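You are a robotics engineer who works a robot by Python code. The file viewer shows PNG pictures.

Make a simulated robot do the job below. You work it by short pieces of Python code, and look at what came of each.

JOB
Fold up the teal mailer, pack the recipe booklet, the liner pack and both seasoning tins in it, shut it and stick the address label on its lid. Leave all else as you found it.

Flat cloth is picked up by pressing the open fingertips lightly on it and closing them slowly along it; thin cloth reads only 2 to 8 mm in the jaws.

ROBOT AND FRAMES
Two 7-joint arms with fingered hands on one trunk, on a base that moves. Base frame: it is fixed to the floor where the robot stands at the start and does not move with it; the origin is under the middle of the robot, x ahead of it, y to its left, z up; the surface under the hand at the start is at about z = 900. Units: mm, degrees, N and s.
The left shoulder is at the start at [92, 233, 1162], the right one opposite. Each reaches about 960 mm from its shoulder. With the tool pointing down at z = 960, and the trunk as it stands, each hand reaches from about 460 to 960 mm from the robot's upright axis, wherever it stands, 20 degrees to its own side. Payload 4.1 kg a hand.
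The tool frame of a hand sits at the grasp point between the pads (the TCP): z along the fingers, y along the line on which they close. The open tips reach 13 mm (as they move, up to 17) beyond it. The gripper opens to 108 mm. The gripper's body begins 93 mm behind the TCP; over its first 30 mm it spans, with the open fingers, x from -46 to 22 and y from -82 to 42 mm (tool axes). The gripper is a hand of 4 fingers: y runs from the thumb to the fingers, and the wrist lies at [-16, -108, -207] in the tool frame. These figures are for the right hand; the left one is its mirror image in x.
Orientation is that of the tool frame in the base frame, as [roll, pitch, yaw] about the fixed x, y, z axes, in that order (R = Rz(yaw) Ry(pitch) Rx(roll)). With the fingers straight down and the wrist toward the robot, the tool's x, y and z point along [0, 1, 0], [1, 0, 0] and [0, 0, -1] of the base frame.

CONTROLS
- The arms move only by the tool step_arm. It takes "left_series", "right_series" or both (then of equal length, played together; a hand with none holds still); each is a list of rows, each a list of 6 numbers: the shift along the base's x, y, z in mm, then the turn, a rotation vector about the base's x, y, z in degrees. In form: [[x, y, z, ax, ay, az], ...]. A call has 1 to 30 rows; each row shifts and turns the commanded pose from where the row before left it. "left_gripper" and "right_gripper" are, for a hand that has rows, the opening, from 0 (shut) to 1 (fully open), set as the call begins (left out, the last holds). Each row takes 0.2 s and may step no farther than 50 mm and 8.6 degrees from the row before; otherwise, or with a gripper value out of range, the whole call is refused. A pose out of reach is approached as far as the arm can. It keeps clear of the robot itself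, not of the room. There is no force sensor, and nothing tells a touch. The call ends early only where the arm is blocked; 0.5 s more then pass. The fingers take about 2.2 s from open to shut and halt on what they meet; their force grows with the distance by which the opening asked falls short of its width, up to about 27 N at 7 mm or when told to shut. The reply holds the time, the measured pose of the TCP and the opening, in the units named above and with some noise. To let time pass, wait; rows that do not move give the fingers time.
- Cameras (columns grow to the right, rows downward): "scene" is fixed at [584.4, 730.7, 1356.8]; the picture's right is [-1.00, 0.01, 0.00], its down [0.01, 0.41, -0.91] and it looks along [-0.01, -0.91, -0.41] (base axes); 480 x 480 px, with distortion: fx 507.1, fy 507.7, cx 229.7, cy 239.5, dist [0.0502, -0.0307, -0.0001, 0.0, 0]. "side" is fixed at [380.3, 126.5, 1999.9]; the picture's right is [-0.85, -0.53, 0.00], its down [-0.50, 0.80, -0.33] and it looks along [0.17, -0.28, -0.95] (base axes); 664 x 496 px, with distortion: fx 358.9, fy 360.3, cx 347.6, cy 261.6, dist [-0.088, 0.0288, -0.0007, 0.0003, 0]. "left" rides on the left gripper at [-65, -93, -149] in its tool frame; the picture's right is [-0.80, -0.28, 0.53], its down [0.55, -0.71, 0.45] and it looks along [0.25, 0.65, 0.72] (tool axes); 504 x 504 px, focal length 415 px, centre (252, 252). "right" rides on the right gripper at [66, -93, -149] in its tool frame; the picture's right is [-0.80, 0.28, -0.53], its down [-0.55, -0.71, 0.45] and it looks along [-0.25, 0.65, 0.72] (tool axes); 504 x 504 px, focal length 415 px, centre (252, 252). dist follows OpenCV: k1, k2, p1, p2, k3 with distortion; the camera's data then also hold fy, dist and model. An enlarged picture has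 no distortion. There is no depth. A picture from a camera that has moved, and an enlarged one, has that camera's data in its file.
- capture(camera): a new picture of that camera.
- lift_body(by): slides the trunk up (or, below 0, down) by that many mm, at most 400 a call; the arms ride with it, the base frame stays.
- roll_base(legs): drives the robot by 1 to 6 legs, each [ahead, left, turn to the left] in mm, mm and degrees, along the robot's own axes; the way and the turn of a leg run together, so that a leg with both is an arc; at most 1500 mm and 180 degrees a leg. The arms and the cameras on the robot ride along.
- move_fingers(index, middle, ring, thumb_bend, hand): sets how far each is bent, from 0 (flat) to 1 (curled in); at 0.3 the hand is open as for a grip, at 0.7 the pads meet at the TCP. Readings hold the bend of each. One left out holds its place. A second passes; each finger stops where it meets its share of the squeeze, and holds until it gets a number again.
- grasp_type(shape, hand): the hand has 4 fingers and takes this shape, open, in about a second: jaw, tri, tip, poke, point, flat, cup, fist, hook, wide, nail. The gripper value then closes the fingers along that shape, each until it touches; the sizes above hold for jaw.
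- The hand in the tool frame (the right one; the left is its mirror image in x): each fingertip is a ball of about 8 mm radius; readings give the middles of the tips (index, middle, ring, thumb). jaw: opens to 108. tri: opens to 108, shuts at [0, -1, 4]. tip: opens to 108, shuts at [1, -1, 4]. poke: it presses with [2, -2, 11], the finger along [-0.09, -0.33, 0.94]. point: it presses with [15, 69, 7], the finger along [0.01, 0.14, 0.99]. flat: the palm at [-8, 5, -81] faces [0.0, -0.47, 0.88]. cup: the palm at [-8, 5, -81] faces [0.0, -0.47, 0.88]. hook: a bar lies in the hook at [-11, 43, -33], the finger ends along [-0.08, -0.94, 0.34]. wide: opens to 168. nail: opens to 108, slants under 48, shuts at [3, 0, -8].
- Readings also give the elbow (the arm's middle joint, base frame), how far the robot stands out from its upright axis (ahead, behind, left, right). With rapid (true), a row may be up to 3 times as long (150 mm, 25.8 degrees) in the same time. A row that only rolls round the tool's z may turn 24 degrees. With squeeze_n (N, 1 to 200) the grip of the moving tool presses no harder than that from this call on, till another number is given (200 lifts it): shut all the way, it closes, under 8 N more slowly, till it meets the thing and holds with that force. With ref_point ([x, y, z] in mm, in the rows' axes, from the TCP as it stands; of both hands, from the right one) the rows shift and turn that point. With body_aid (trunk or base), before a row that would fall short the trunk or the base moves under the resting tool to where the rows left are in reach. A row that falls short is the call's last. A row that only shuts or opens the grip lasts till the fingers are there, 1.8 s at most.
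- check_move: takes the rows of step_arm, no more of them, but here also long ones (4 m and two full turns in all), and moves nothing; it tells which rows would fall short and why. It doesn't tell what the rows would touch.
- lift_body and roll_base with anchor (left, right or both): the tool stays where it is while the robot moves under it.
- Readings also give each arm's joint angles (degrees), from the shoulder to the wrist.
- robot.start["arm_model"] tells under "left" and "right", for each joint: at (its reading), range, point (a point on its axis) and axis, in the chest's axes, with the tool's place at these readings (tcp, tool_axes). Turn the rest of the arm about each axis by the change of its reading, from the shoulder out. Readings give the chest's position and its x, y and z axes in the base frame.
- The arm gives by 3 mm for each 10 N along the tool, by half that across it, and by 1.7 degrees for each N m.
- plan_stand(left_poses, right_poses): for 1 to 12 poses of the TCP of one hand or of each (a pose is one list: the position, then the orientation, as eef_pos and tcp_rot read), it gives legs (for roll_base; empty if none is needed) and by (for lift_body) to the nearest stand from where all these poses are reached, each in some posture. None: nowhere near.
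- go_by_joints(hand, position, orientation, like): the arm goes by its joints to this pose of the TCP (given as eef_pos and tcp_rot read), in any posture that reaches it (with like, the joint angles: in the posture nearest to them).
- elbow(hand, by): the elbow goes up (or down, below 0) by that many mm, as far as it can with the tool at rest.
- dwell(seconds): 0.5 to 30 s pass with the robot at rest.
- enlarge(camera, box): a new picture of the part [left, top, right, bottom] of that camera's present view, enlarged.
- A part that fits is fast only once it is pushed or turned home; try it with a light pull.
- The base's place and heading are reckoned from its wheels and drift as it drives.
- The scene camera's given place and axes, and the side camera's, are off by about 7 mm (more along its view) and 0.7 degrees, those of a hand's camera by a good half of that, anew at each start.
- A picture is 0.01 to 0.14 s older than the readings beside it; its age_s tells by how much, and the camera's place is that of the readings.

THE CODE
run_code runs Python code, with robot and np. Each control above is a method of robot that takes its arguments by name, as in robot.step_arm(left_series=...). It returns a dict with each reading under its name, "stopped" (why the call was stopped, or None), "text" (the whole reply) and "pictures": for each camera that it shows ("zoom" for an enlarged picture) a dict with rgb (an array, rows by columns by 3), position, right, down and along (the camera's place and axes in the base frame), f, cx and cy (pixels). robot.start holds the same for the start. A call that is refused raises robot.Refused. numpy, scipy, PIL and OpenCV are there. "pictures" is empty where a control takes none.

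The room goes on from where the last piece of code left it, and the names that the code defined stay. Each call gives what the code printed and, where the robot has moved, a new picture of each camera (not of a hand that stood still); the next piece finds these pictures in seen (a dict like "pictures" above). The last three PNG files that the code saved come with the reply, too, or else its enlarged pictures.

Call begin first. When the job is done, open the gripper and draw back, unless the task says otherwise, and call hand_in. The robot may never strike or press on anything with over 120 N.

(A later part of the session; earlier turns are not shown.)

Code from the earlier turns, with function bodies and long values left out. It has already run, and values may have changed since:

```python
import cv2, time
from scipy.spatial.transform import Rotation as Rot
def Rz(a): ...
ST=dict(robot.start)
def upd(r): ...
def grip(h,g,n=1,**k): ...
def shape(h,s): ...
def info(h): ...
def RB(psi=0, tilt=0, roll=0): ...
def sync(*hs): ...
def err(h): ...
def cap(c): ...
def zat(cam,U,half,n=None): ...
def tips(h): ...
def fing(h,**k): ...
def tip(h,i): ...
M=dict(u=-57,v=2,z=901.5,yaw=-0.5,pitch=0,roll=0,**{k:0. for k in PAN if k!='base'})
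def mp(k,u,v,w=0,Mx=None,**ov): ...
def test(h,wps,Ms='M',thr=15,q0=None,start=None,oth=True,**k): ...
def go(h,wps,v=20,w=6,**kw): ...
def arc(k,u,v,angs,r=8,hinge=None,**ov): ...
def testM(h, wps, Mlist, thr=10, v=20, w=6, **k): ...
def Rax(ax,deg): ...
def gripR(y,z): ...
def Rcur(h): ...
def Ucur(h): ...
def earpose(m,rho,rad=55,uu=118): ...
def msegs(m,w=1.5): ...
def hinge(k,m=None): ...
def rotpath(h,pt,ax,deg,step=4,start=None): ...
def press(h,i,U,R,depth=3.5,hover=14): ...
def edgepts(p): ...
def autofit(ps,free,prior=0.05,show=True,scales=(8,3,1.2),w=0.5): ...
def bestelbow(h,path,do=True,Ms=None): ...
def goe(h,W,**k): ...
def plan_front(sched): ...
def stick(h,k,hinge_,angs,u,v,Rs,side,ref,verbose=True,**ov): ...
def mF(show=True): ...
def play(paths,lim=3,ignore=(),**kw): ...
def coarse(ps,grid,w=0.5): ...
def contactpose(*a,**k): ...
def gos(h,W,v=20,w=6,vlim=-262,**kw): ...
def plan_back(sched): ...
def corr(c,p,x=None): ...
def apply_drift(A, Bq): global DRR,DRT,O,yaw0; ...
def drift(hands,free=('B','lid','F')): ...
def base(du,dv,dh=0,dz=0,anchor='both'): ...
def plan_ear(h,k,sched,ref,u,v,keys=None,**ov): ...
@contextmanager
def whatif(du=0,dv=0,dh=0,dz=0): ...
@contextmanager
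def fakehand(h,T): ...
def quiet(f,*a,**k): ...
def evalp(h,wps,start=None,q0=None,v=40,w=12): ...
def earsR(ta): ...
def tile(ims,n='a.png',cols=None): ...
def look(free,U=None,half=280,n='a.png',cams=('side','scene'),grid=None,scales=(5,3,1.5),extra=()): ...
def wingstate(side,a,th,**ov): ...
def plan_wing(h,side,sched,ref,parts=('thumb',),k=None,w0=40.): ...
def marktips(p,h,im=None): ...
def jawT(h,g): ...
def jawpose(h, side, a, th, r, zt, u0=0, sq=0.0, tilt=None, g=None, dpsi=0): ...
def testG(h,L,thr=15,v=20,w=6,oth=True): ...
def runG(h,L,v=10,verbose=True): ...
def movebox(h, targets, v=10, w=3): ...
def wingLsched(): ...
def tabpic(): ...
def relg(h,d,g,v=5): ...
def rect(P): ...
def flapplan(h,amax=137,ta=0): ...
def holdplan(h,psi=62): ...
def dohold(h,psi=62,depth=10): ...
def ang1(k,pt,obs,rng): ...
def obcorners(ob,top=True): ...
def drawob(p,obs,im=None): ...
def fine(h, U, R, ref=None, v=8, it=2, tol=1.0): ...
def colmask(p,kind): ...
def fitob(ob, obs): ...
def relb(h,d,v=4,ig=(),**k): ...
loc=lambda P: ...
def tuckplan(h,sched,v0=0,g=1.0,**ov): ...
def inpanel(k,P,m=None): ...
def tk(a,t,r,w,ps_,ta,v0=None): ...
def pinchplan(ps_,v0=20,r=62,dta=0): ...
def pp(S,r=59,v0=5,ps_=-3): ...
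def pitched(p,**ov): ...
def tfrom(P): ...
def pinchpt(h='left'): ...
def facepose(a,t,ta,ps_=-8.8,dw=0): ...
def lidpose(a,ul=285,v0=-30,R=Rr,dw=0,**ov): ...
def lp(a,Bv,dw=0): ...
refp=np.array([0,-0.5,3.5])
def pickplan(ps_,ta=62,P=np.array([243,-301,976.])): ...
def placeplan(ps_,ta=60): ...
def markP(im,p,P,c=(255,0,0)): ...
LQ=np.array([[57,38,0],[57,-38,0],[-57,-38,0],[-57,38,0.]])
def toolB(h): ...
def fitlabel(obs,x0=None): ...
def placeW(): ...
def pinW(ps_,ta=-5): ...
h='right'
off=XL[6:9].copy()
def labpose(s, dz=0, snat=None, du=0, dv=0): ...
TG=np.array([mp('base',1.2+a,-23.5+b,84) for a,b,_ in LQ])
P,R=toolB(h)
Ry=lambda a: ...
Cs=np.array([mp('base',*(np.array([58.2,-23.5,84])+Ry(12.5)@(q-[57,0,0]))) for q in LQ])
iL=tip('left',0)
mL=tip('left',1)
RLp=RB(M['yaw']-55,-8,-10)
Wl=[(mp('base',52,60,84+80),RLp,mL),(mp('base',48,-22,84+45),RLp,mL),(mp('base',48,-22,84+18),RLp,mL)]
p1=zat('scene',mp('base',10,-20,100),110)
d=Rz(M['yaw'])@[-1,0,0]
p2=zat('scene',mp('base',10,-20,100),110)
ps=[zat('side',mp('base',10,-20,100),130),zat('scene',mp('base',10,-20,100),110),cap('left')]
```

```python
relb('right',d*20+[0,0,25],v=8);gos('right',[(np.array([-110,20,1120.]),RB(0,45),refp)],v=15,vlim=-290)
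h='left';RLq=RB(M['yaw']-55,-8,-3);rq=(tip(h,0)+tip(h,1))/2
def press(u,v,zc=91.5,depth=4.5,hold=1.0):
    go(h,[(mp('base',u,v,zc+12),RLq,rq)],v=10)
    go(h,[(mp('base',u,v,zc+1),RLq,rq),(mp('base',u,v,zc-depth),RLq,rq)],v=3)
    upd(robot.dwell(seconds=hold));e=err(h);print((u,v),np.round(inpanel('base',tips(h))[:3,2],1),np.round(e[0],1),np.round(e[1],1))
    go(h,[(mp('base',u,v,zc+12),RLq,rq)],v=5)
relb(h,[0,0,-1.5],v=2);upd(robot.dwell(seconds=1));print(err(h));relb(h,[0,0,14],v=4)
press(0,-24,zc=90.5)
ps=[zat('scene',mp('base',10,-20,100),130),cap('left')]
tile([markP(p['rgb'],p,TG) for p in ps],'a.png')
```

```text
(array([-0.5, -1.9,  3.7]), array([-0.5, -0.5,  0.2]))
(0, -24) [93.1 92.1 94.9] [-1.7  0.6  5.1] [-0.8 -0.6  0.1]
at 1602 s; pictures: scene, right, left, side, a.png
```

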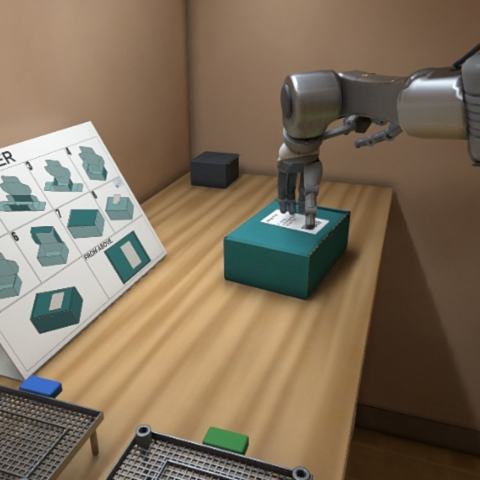

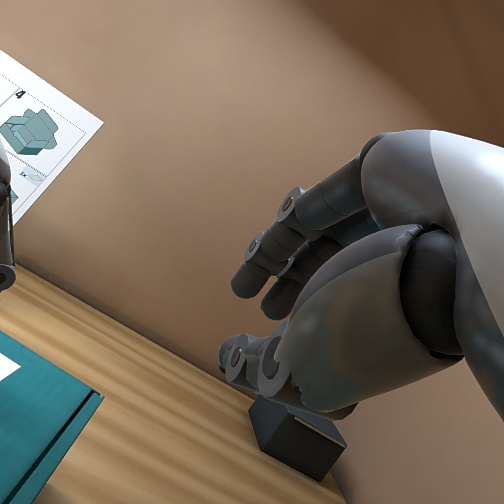

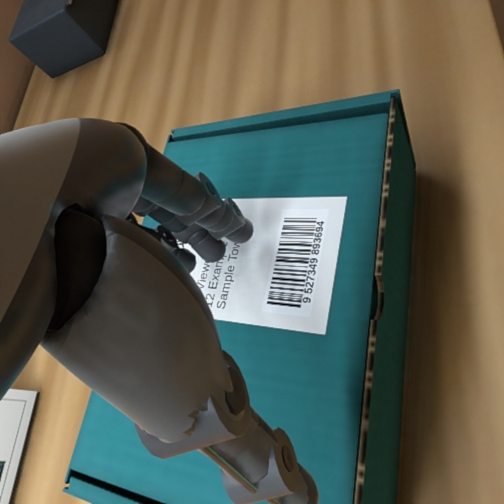

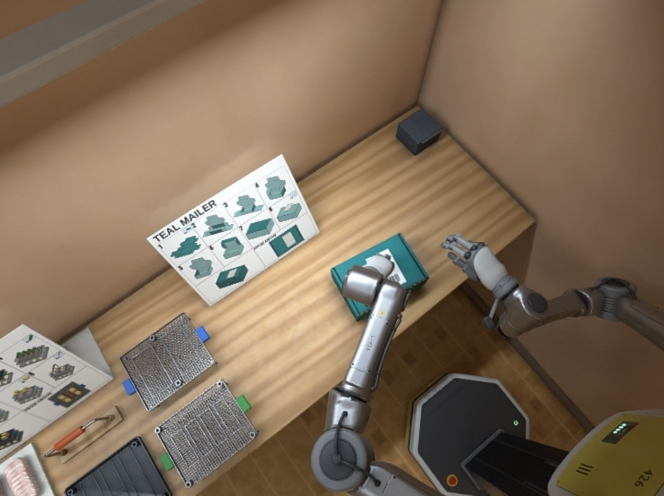

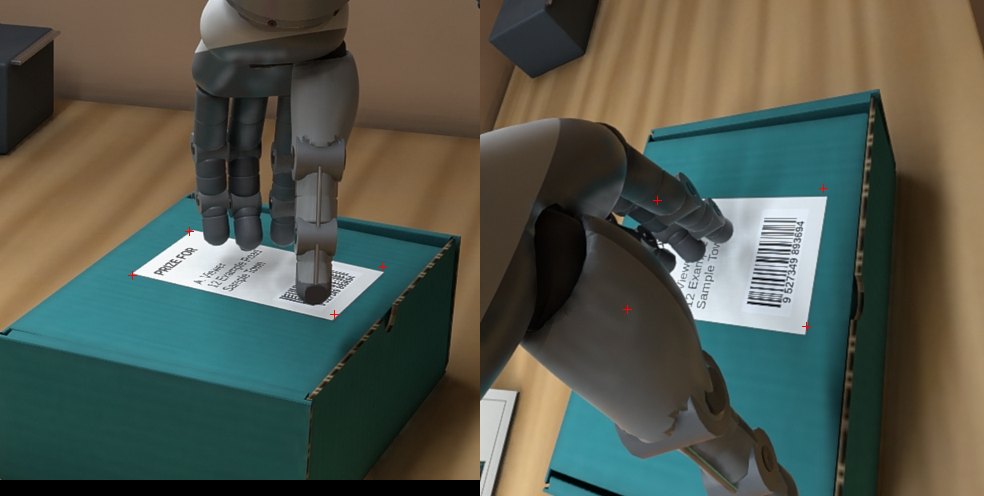

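```python
for u,v in[(40,-47),(40,-1),(0,-1),(-37,-1),(-37,-24),(-37,-47),(0,-47)]:
    press(u,v,zc=91.3+u*0.025,depth=3.5,hold=0.8)
relb(h,[0,30,40],v=10)
ps=[zat('scene',mp('base',10,-20,100),130),cap('left')]
tile([markP(p['rgb'],p,TG) for p in ps],'a.png')
```

```text
(40, -47) [94.8 93.7 96.5] [-1.4 -1.2  4.6] [-0.3 -0.4  0.2]
(40, -1) [94.5 93.  96.2] [-1.5 -0.4  4.2] [-0.4 -0.3  0.2]
(0, -1) [92.1 91.  93.7] [-3.6  0.2  3. ] [-0.3 -0.1  0.1]
(-37, -1) [92.5 90.8 94.2] [-2.5 -0.1  4.1] [-0.5 -0.3 -0.1]
(-37, -24) [92.5 91.3 94.3] [-2.8  0.8  4.1] [-0.5 -0.4  0.2]
(-37, -47) [92.6 91.2 94.4] [-1.5 -1.1  4.2] [-0.5 -0.4 -0.1]
(0, -47) [92.4 91.2 94.1] [-1.7  0.4  3.1] [-0.4 -0.3 -0. ]
at 1638 s; pictures: scene, left, side, a.png
```

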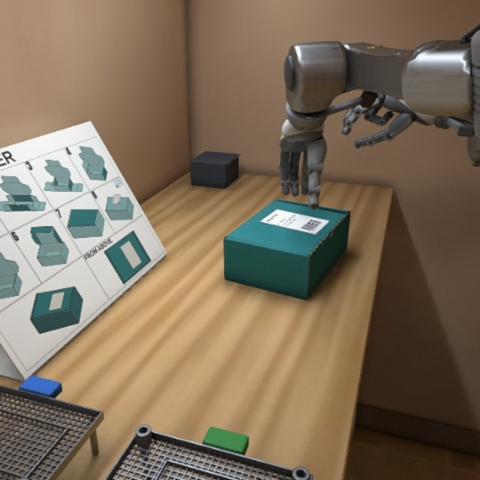

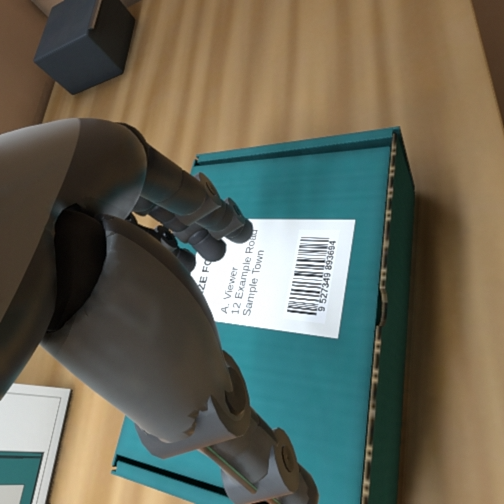

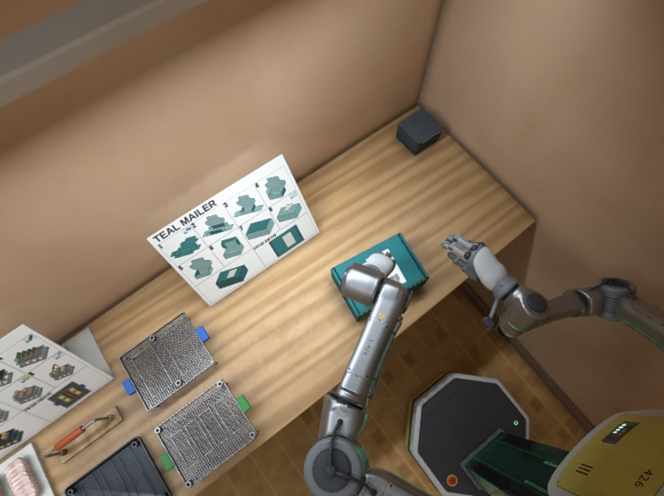

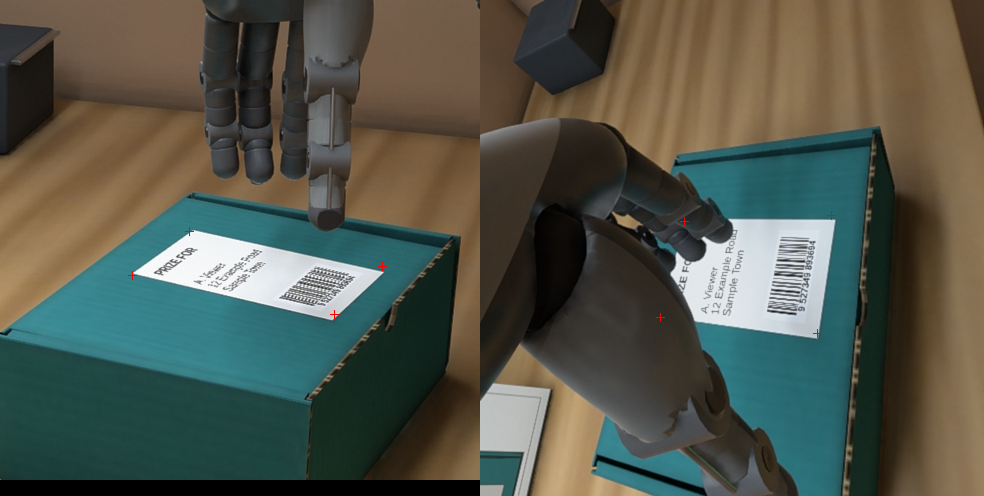

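```python
b0=zat('scene',mp('base',0,-20,84),130)
go(h,[(mp('base',0,-27,103),RLq,rq)],v=10);go(h,[(mp('base',0,-27,92),RLq,rq),(mp('base',0,-27,89.3),RLq,rq)],v=3);print(err(h),inpanel('base',tips(h))[:2])
go(h,[(mp('base',0,-18,89.3),RLq,rq)],v=2);print(err(h),inpanel('base',tips(h))[:2])
relb(h,[0,0,15],v=4);relb(h,[0,60,50],v=15)
b1=zat('scene',mp('base',0,-20,84),130)
df=np.clip(np.abs(b0['rgb'].astype(int)-b1['rgb'].astype(int))*3,0,255).astype(np.uint8)
tile([markP(b0['rgb'],b0,TG),markP(b1['rgb'],b1,TG),df],'a.png')
```

```text
(array([-2.2,  1.1,  3.1]), array([-0.2, -0.1, -0. ])) [[-10.  -31.7  93.6]
 [  6.  -20.8  92. ]]
(array([-2.1, -0.4,  2. ]), array([-0.3, -0.1, -0. ])) [[ -9.7 -24.2  92.6]
 [  7.4 -14.3  90.6]]
at 1645 s; pictures: scene, left, side, a.png
```

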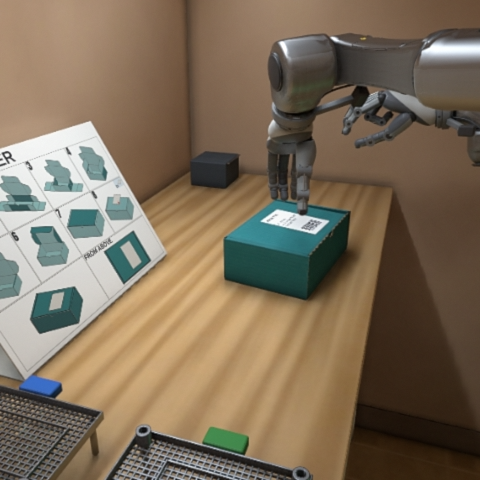

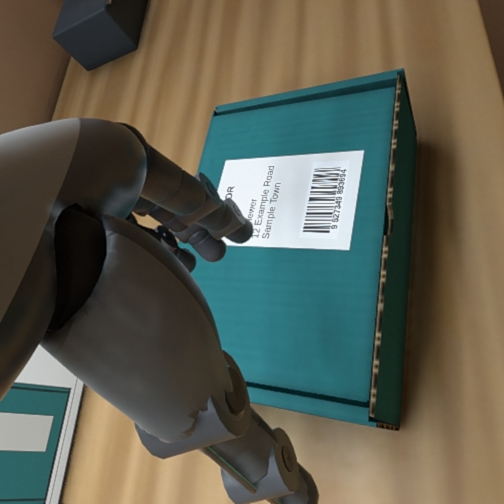

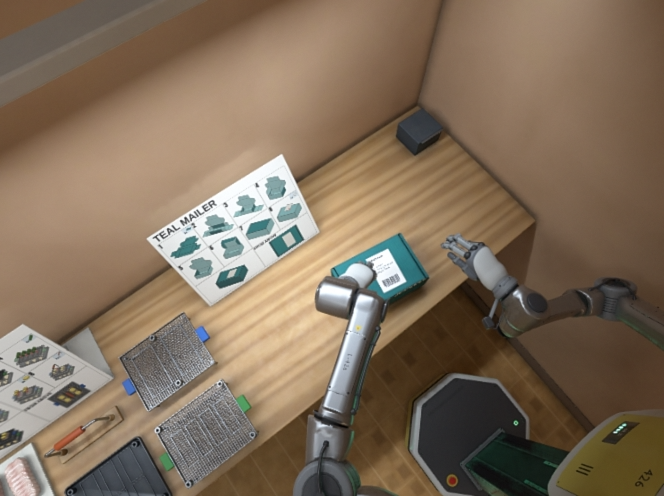

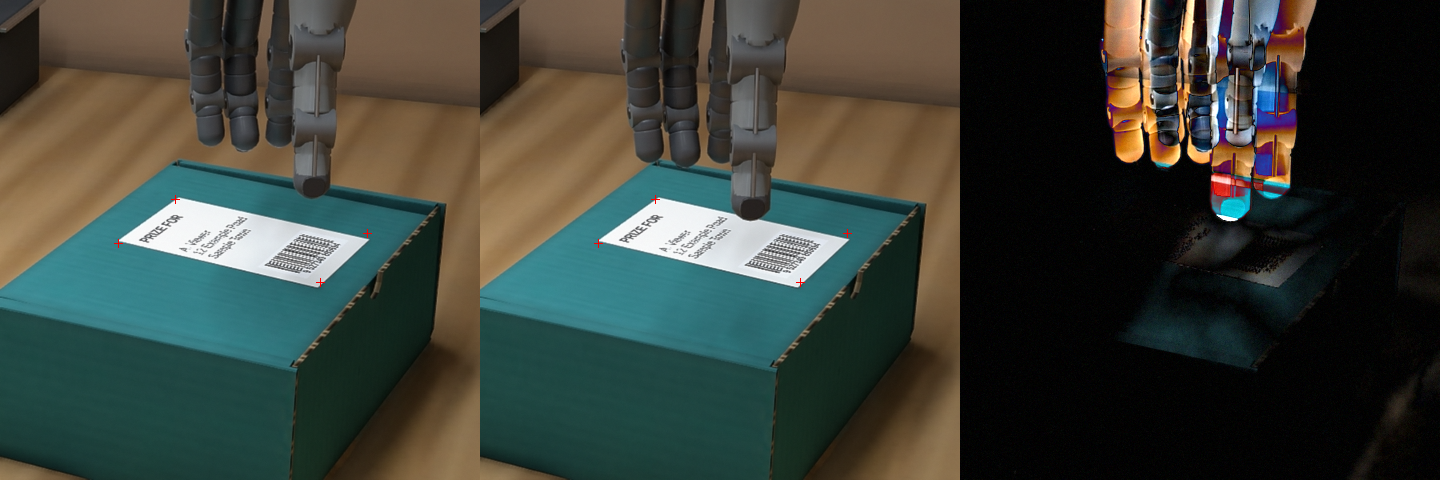

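```python
go('left',[(np.array([-20,330,1120.]),RB(-45,0),None),(np.array([-130,430,1150.]),RB(-20,15),None)],v=20)
shape('right','jaw');grip('right',1.0,squeeze_n=200);sync('right')
gos('right',[(np.array([-150,-50,1150.]),RB(10,25),None)],v=20,vlim=-290);upd(robot.dwell(seconds=5))
a=cap('side');b=cap('scene')
tile([robot.start['pictures']['side']['rgb'],a['rgb']],'a.png');tile([robot.start['pictures']['scene']['rgb'],b['rgb']],'c.png')
ps=[zat('side',mp('base',0,0,60),140),zat('scene',mp('base',0,0,50),140),cap('right')]
tile([p['rgb'] for p in ps],'b.png')
```

```text
elbow -273.5725583781278 [-514.2 -240.6 1048. ]
elbow -276.1597629374799 [-541.2 -217.  1030. ]
at 1659 s; pictures: scene, right, left, side, a.png, c.png, b.png
```

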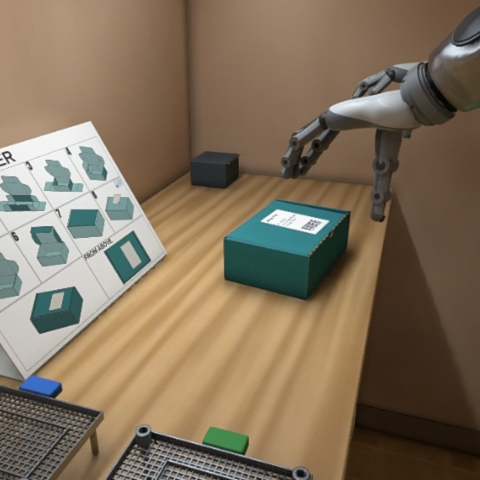

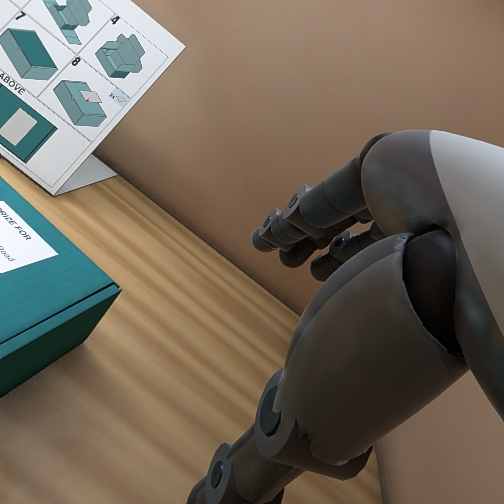

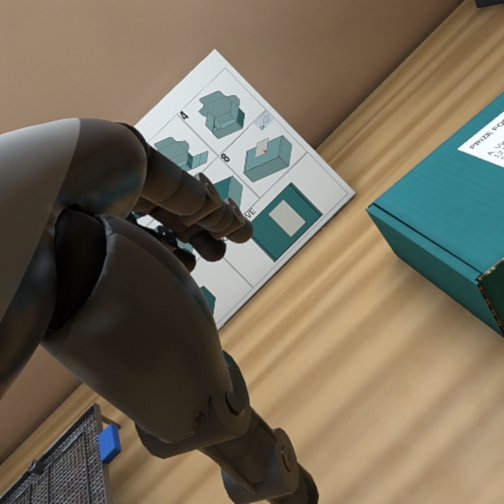

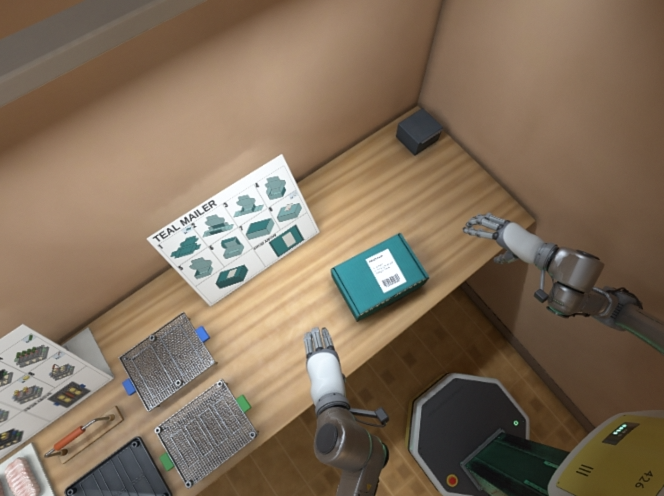

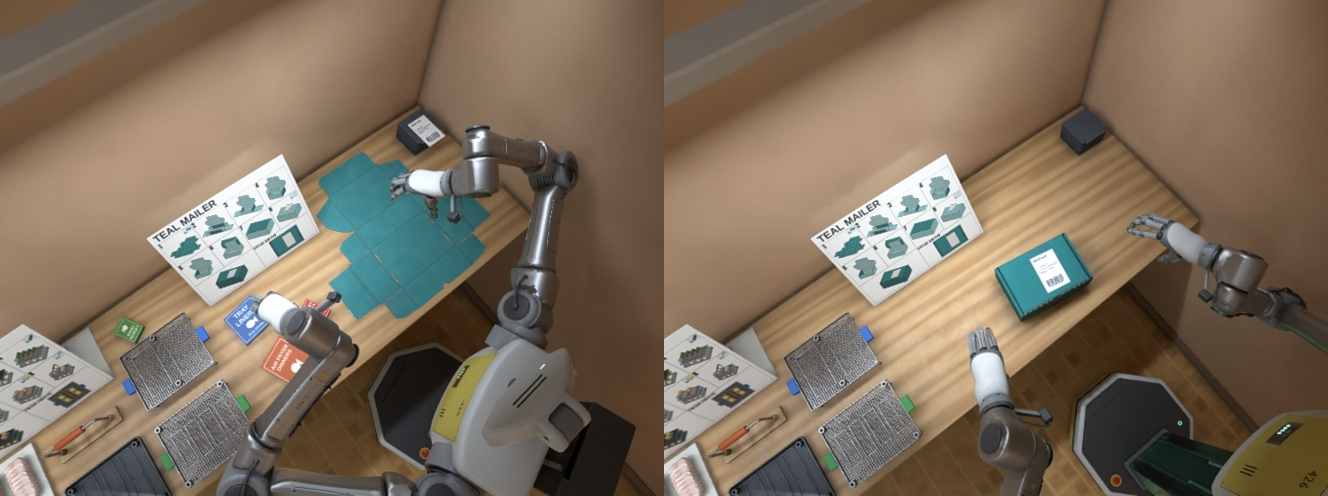

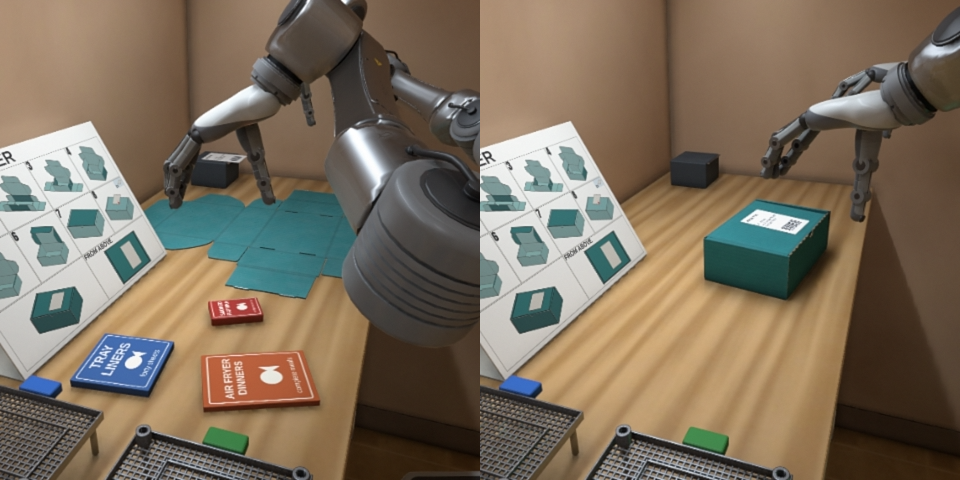

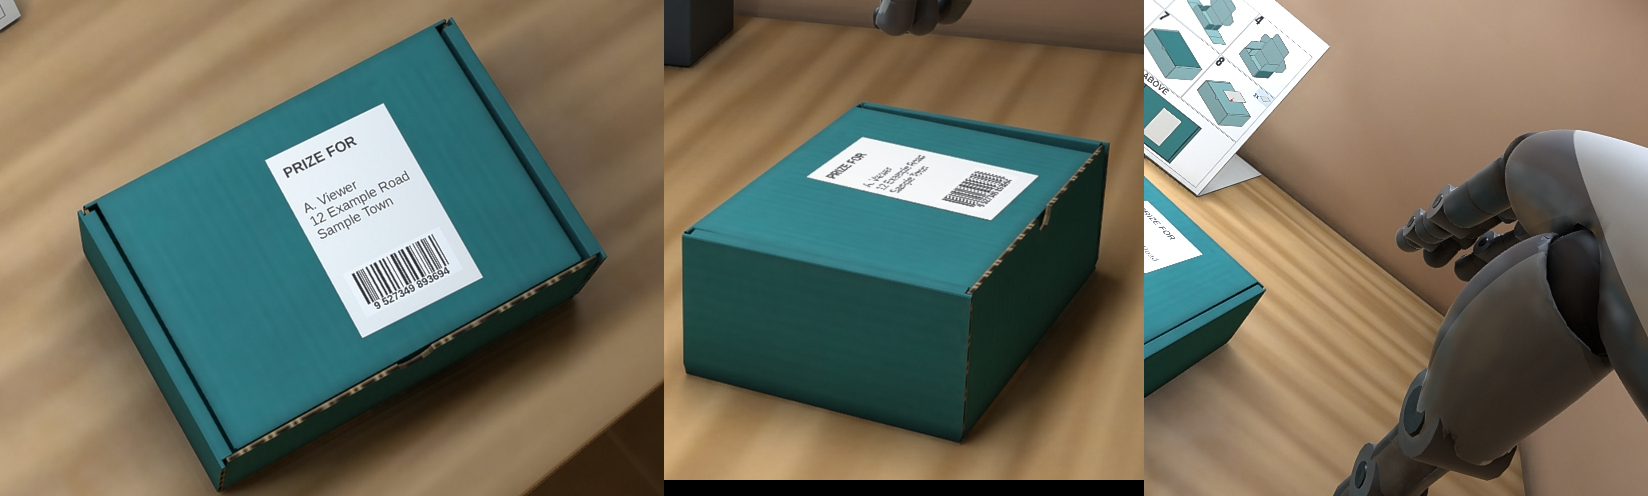

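```python
Hm=cv2.getPerspectiveTransform(np.float32([(79,212),(451,18),(607,255),(224,466)]),np.float32([(82,121),(82,-121),(-82,-121),(-82,121)]))
q=cv2.perspectiveTransform(np.float32([[(264,159),(384,103),(483,279),(362,338)]]),Hm)[0];print(q,q.mean(0),np.degrees(np.arctan2(*((q[0]+q[1]-q[2]-q[3])[::-1]))))
for hh in('left','right'): print(hh,ST[hh+'_grip_width'],np.round(inpanel('base',tips(hh))))
```

```text
[[ 59.2  15.7]
 [ 55.5 -60.4]
 [-60.5 -54.1]
 [-57.   20.9]] [ -0.7 -19.5] -2.8153412
left 104.4 [[ -97.  222.  261.]
 [ -92.  240.  261.]
 [ -89.  257.  265.]
 [-210.  261.  230.]]
right 105.2 [[ -47. -208.  271.]
 [ -41. -225.  273.]
 [ -37. -242.  276.]
 [-147. -258.  222.]]
at 1659 s; pictures: none, as the robot has not moved
```

Request:
hand_in()

```text
Handed in.
```

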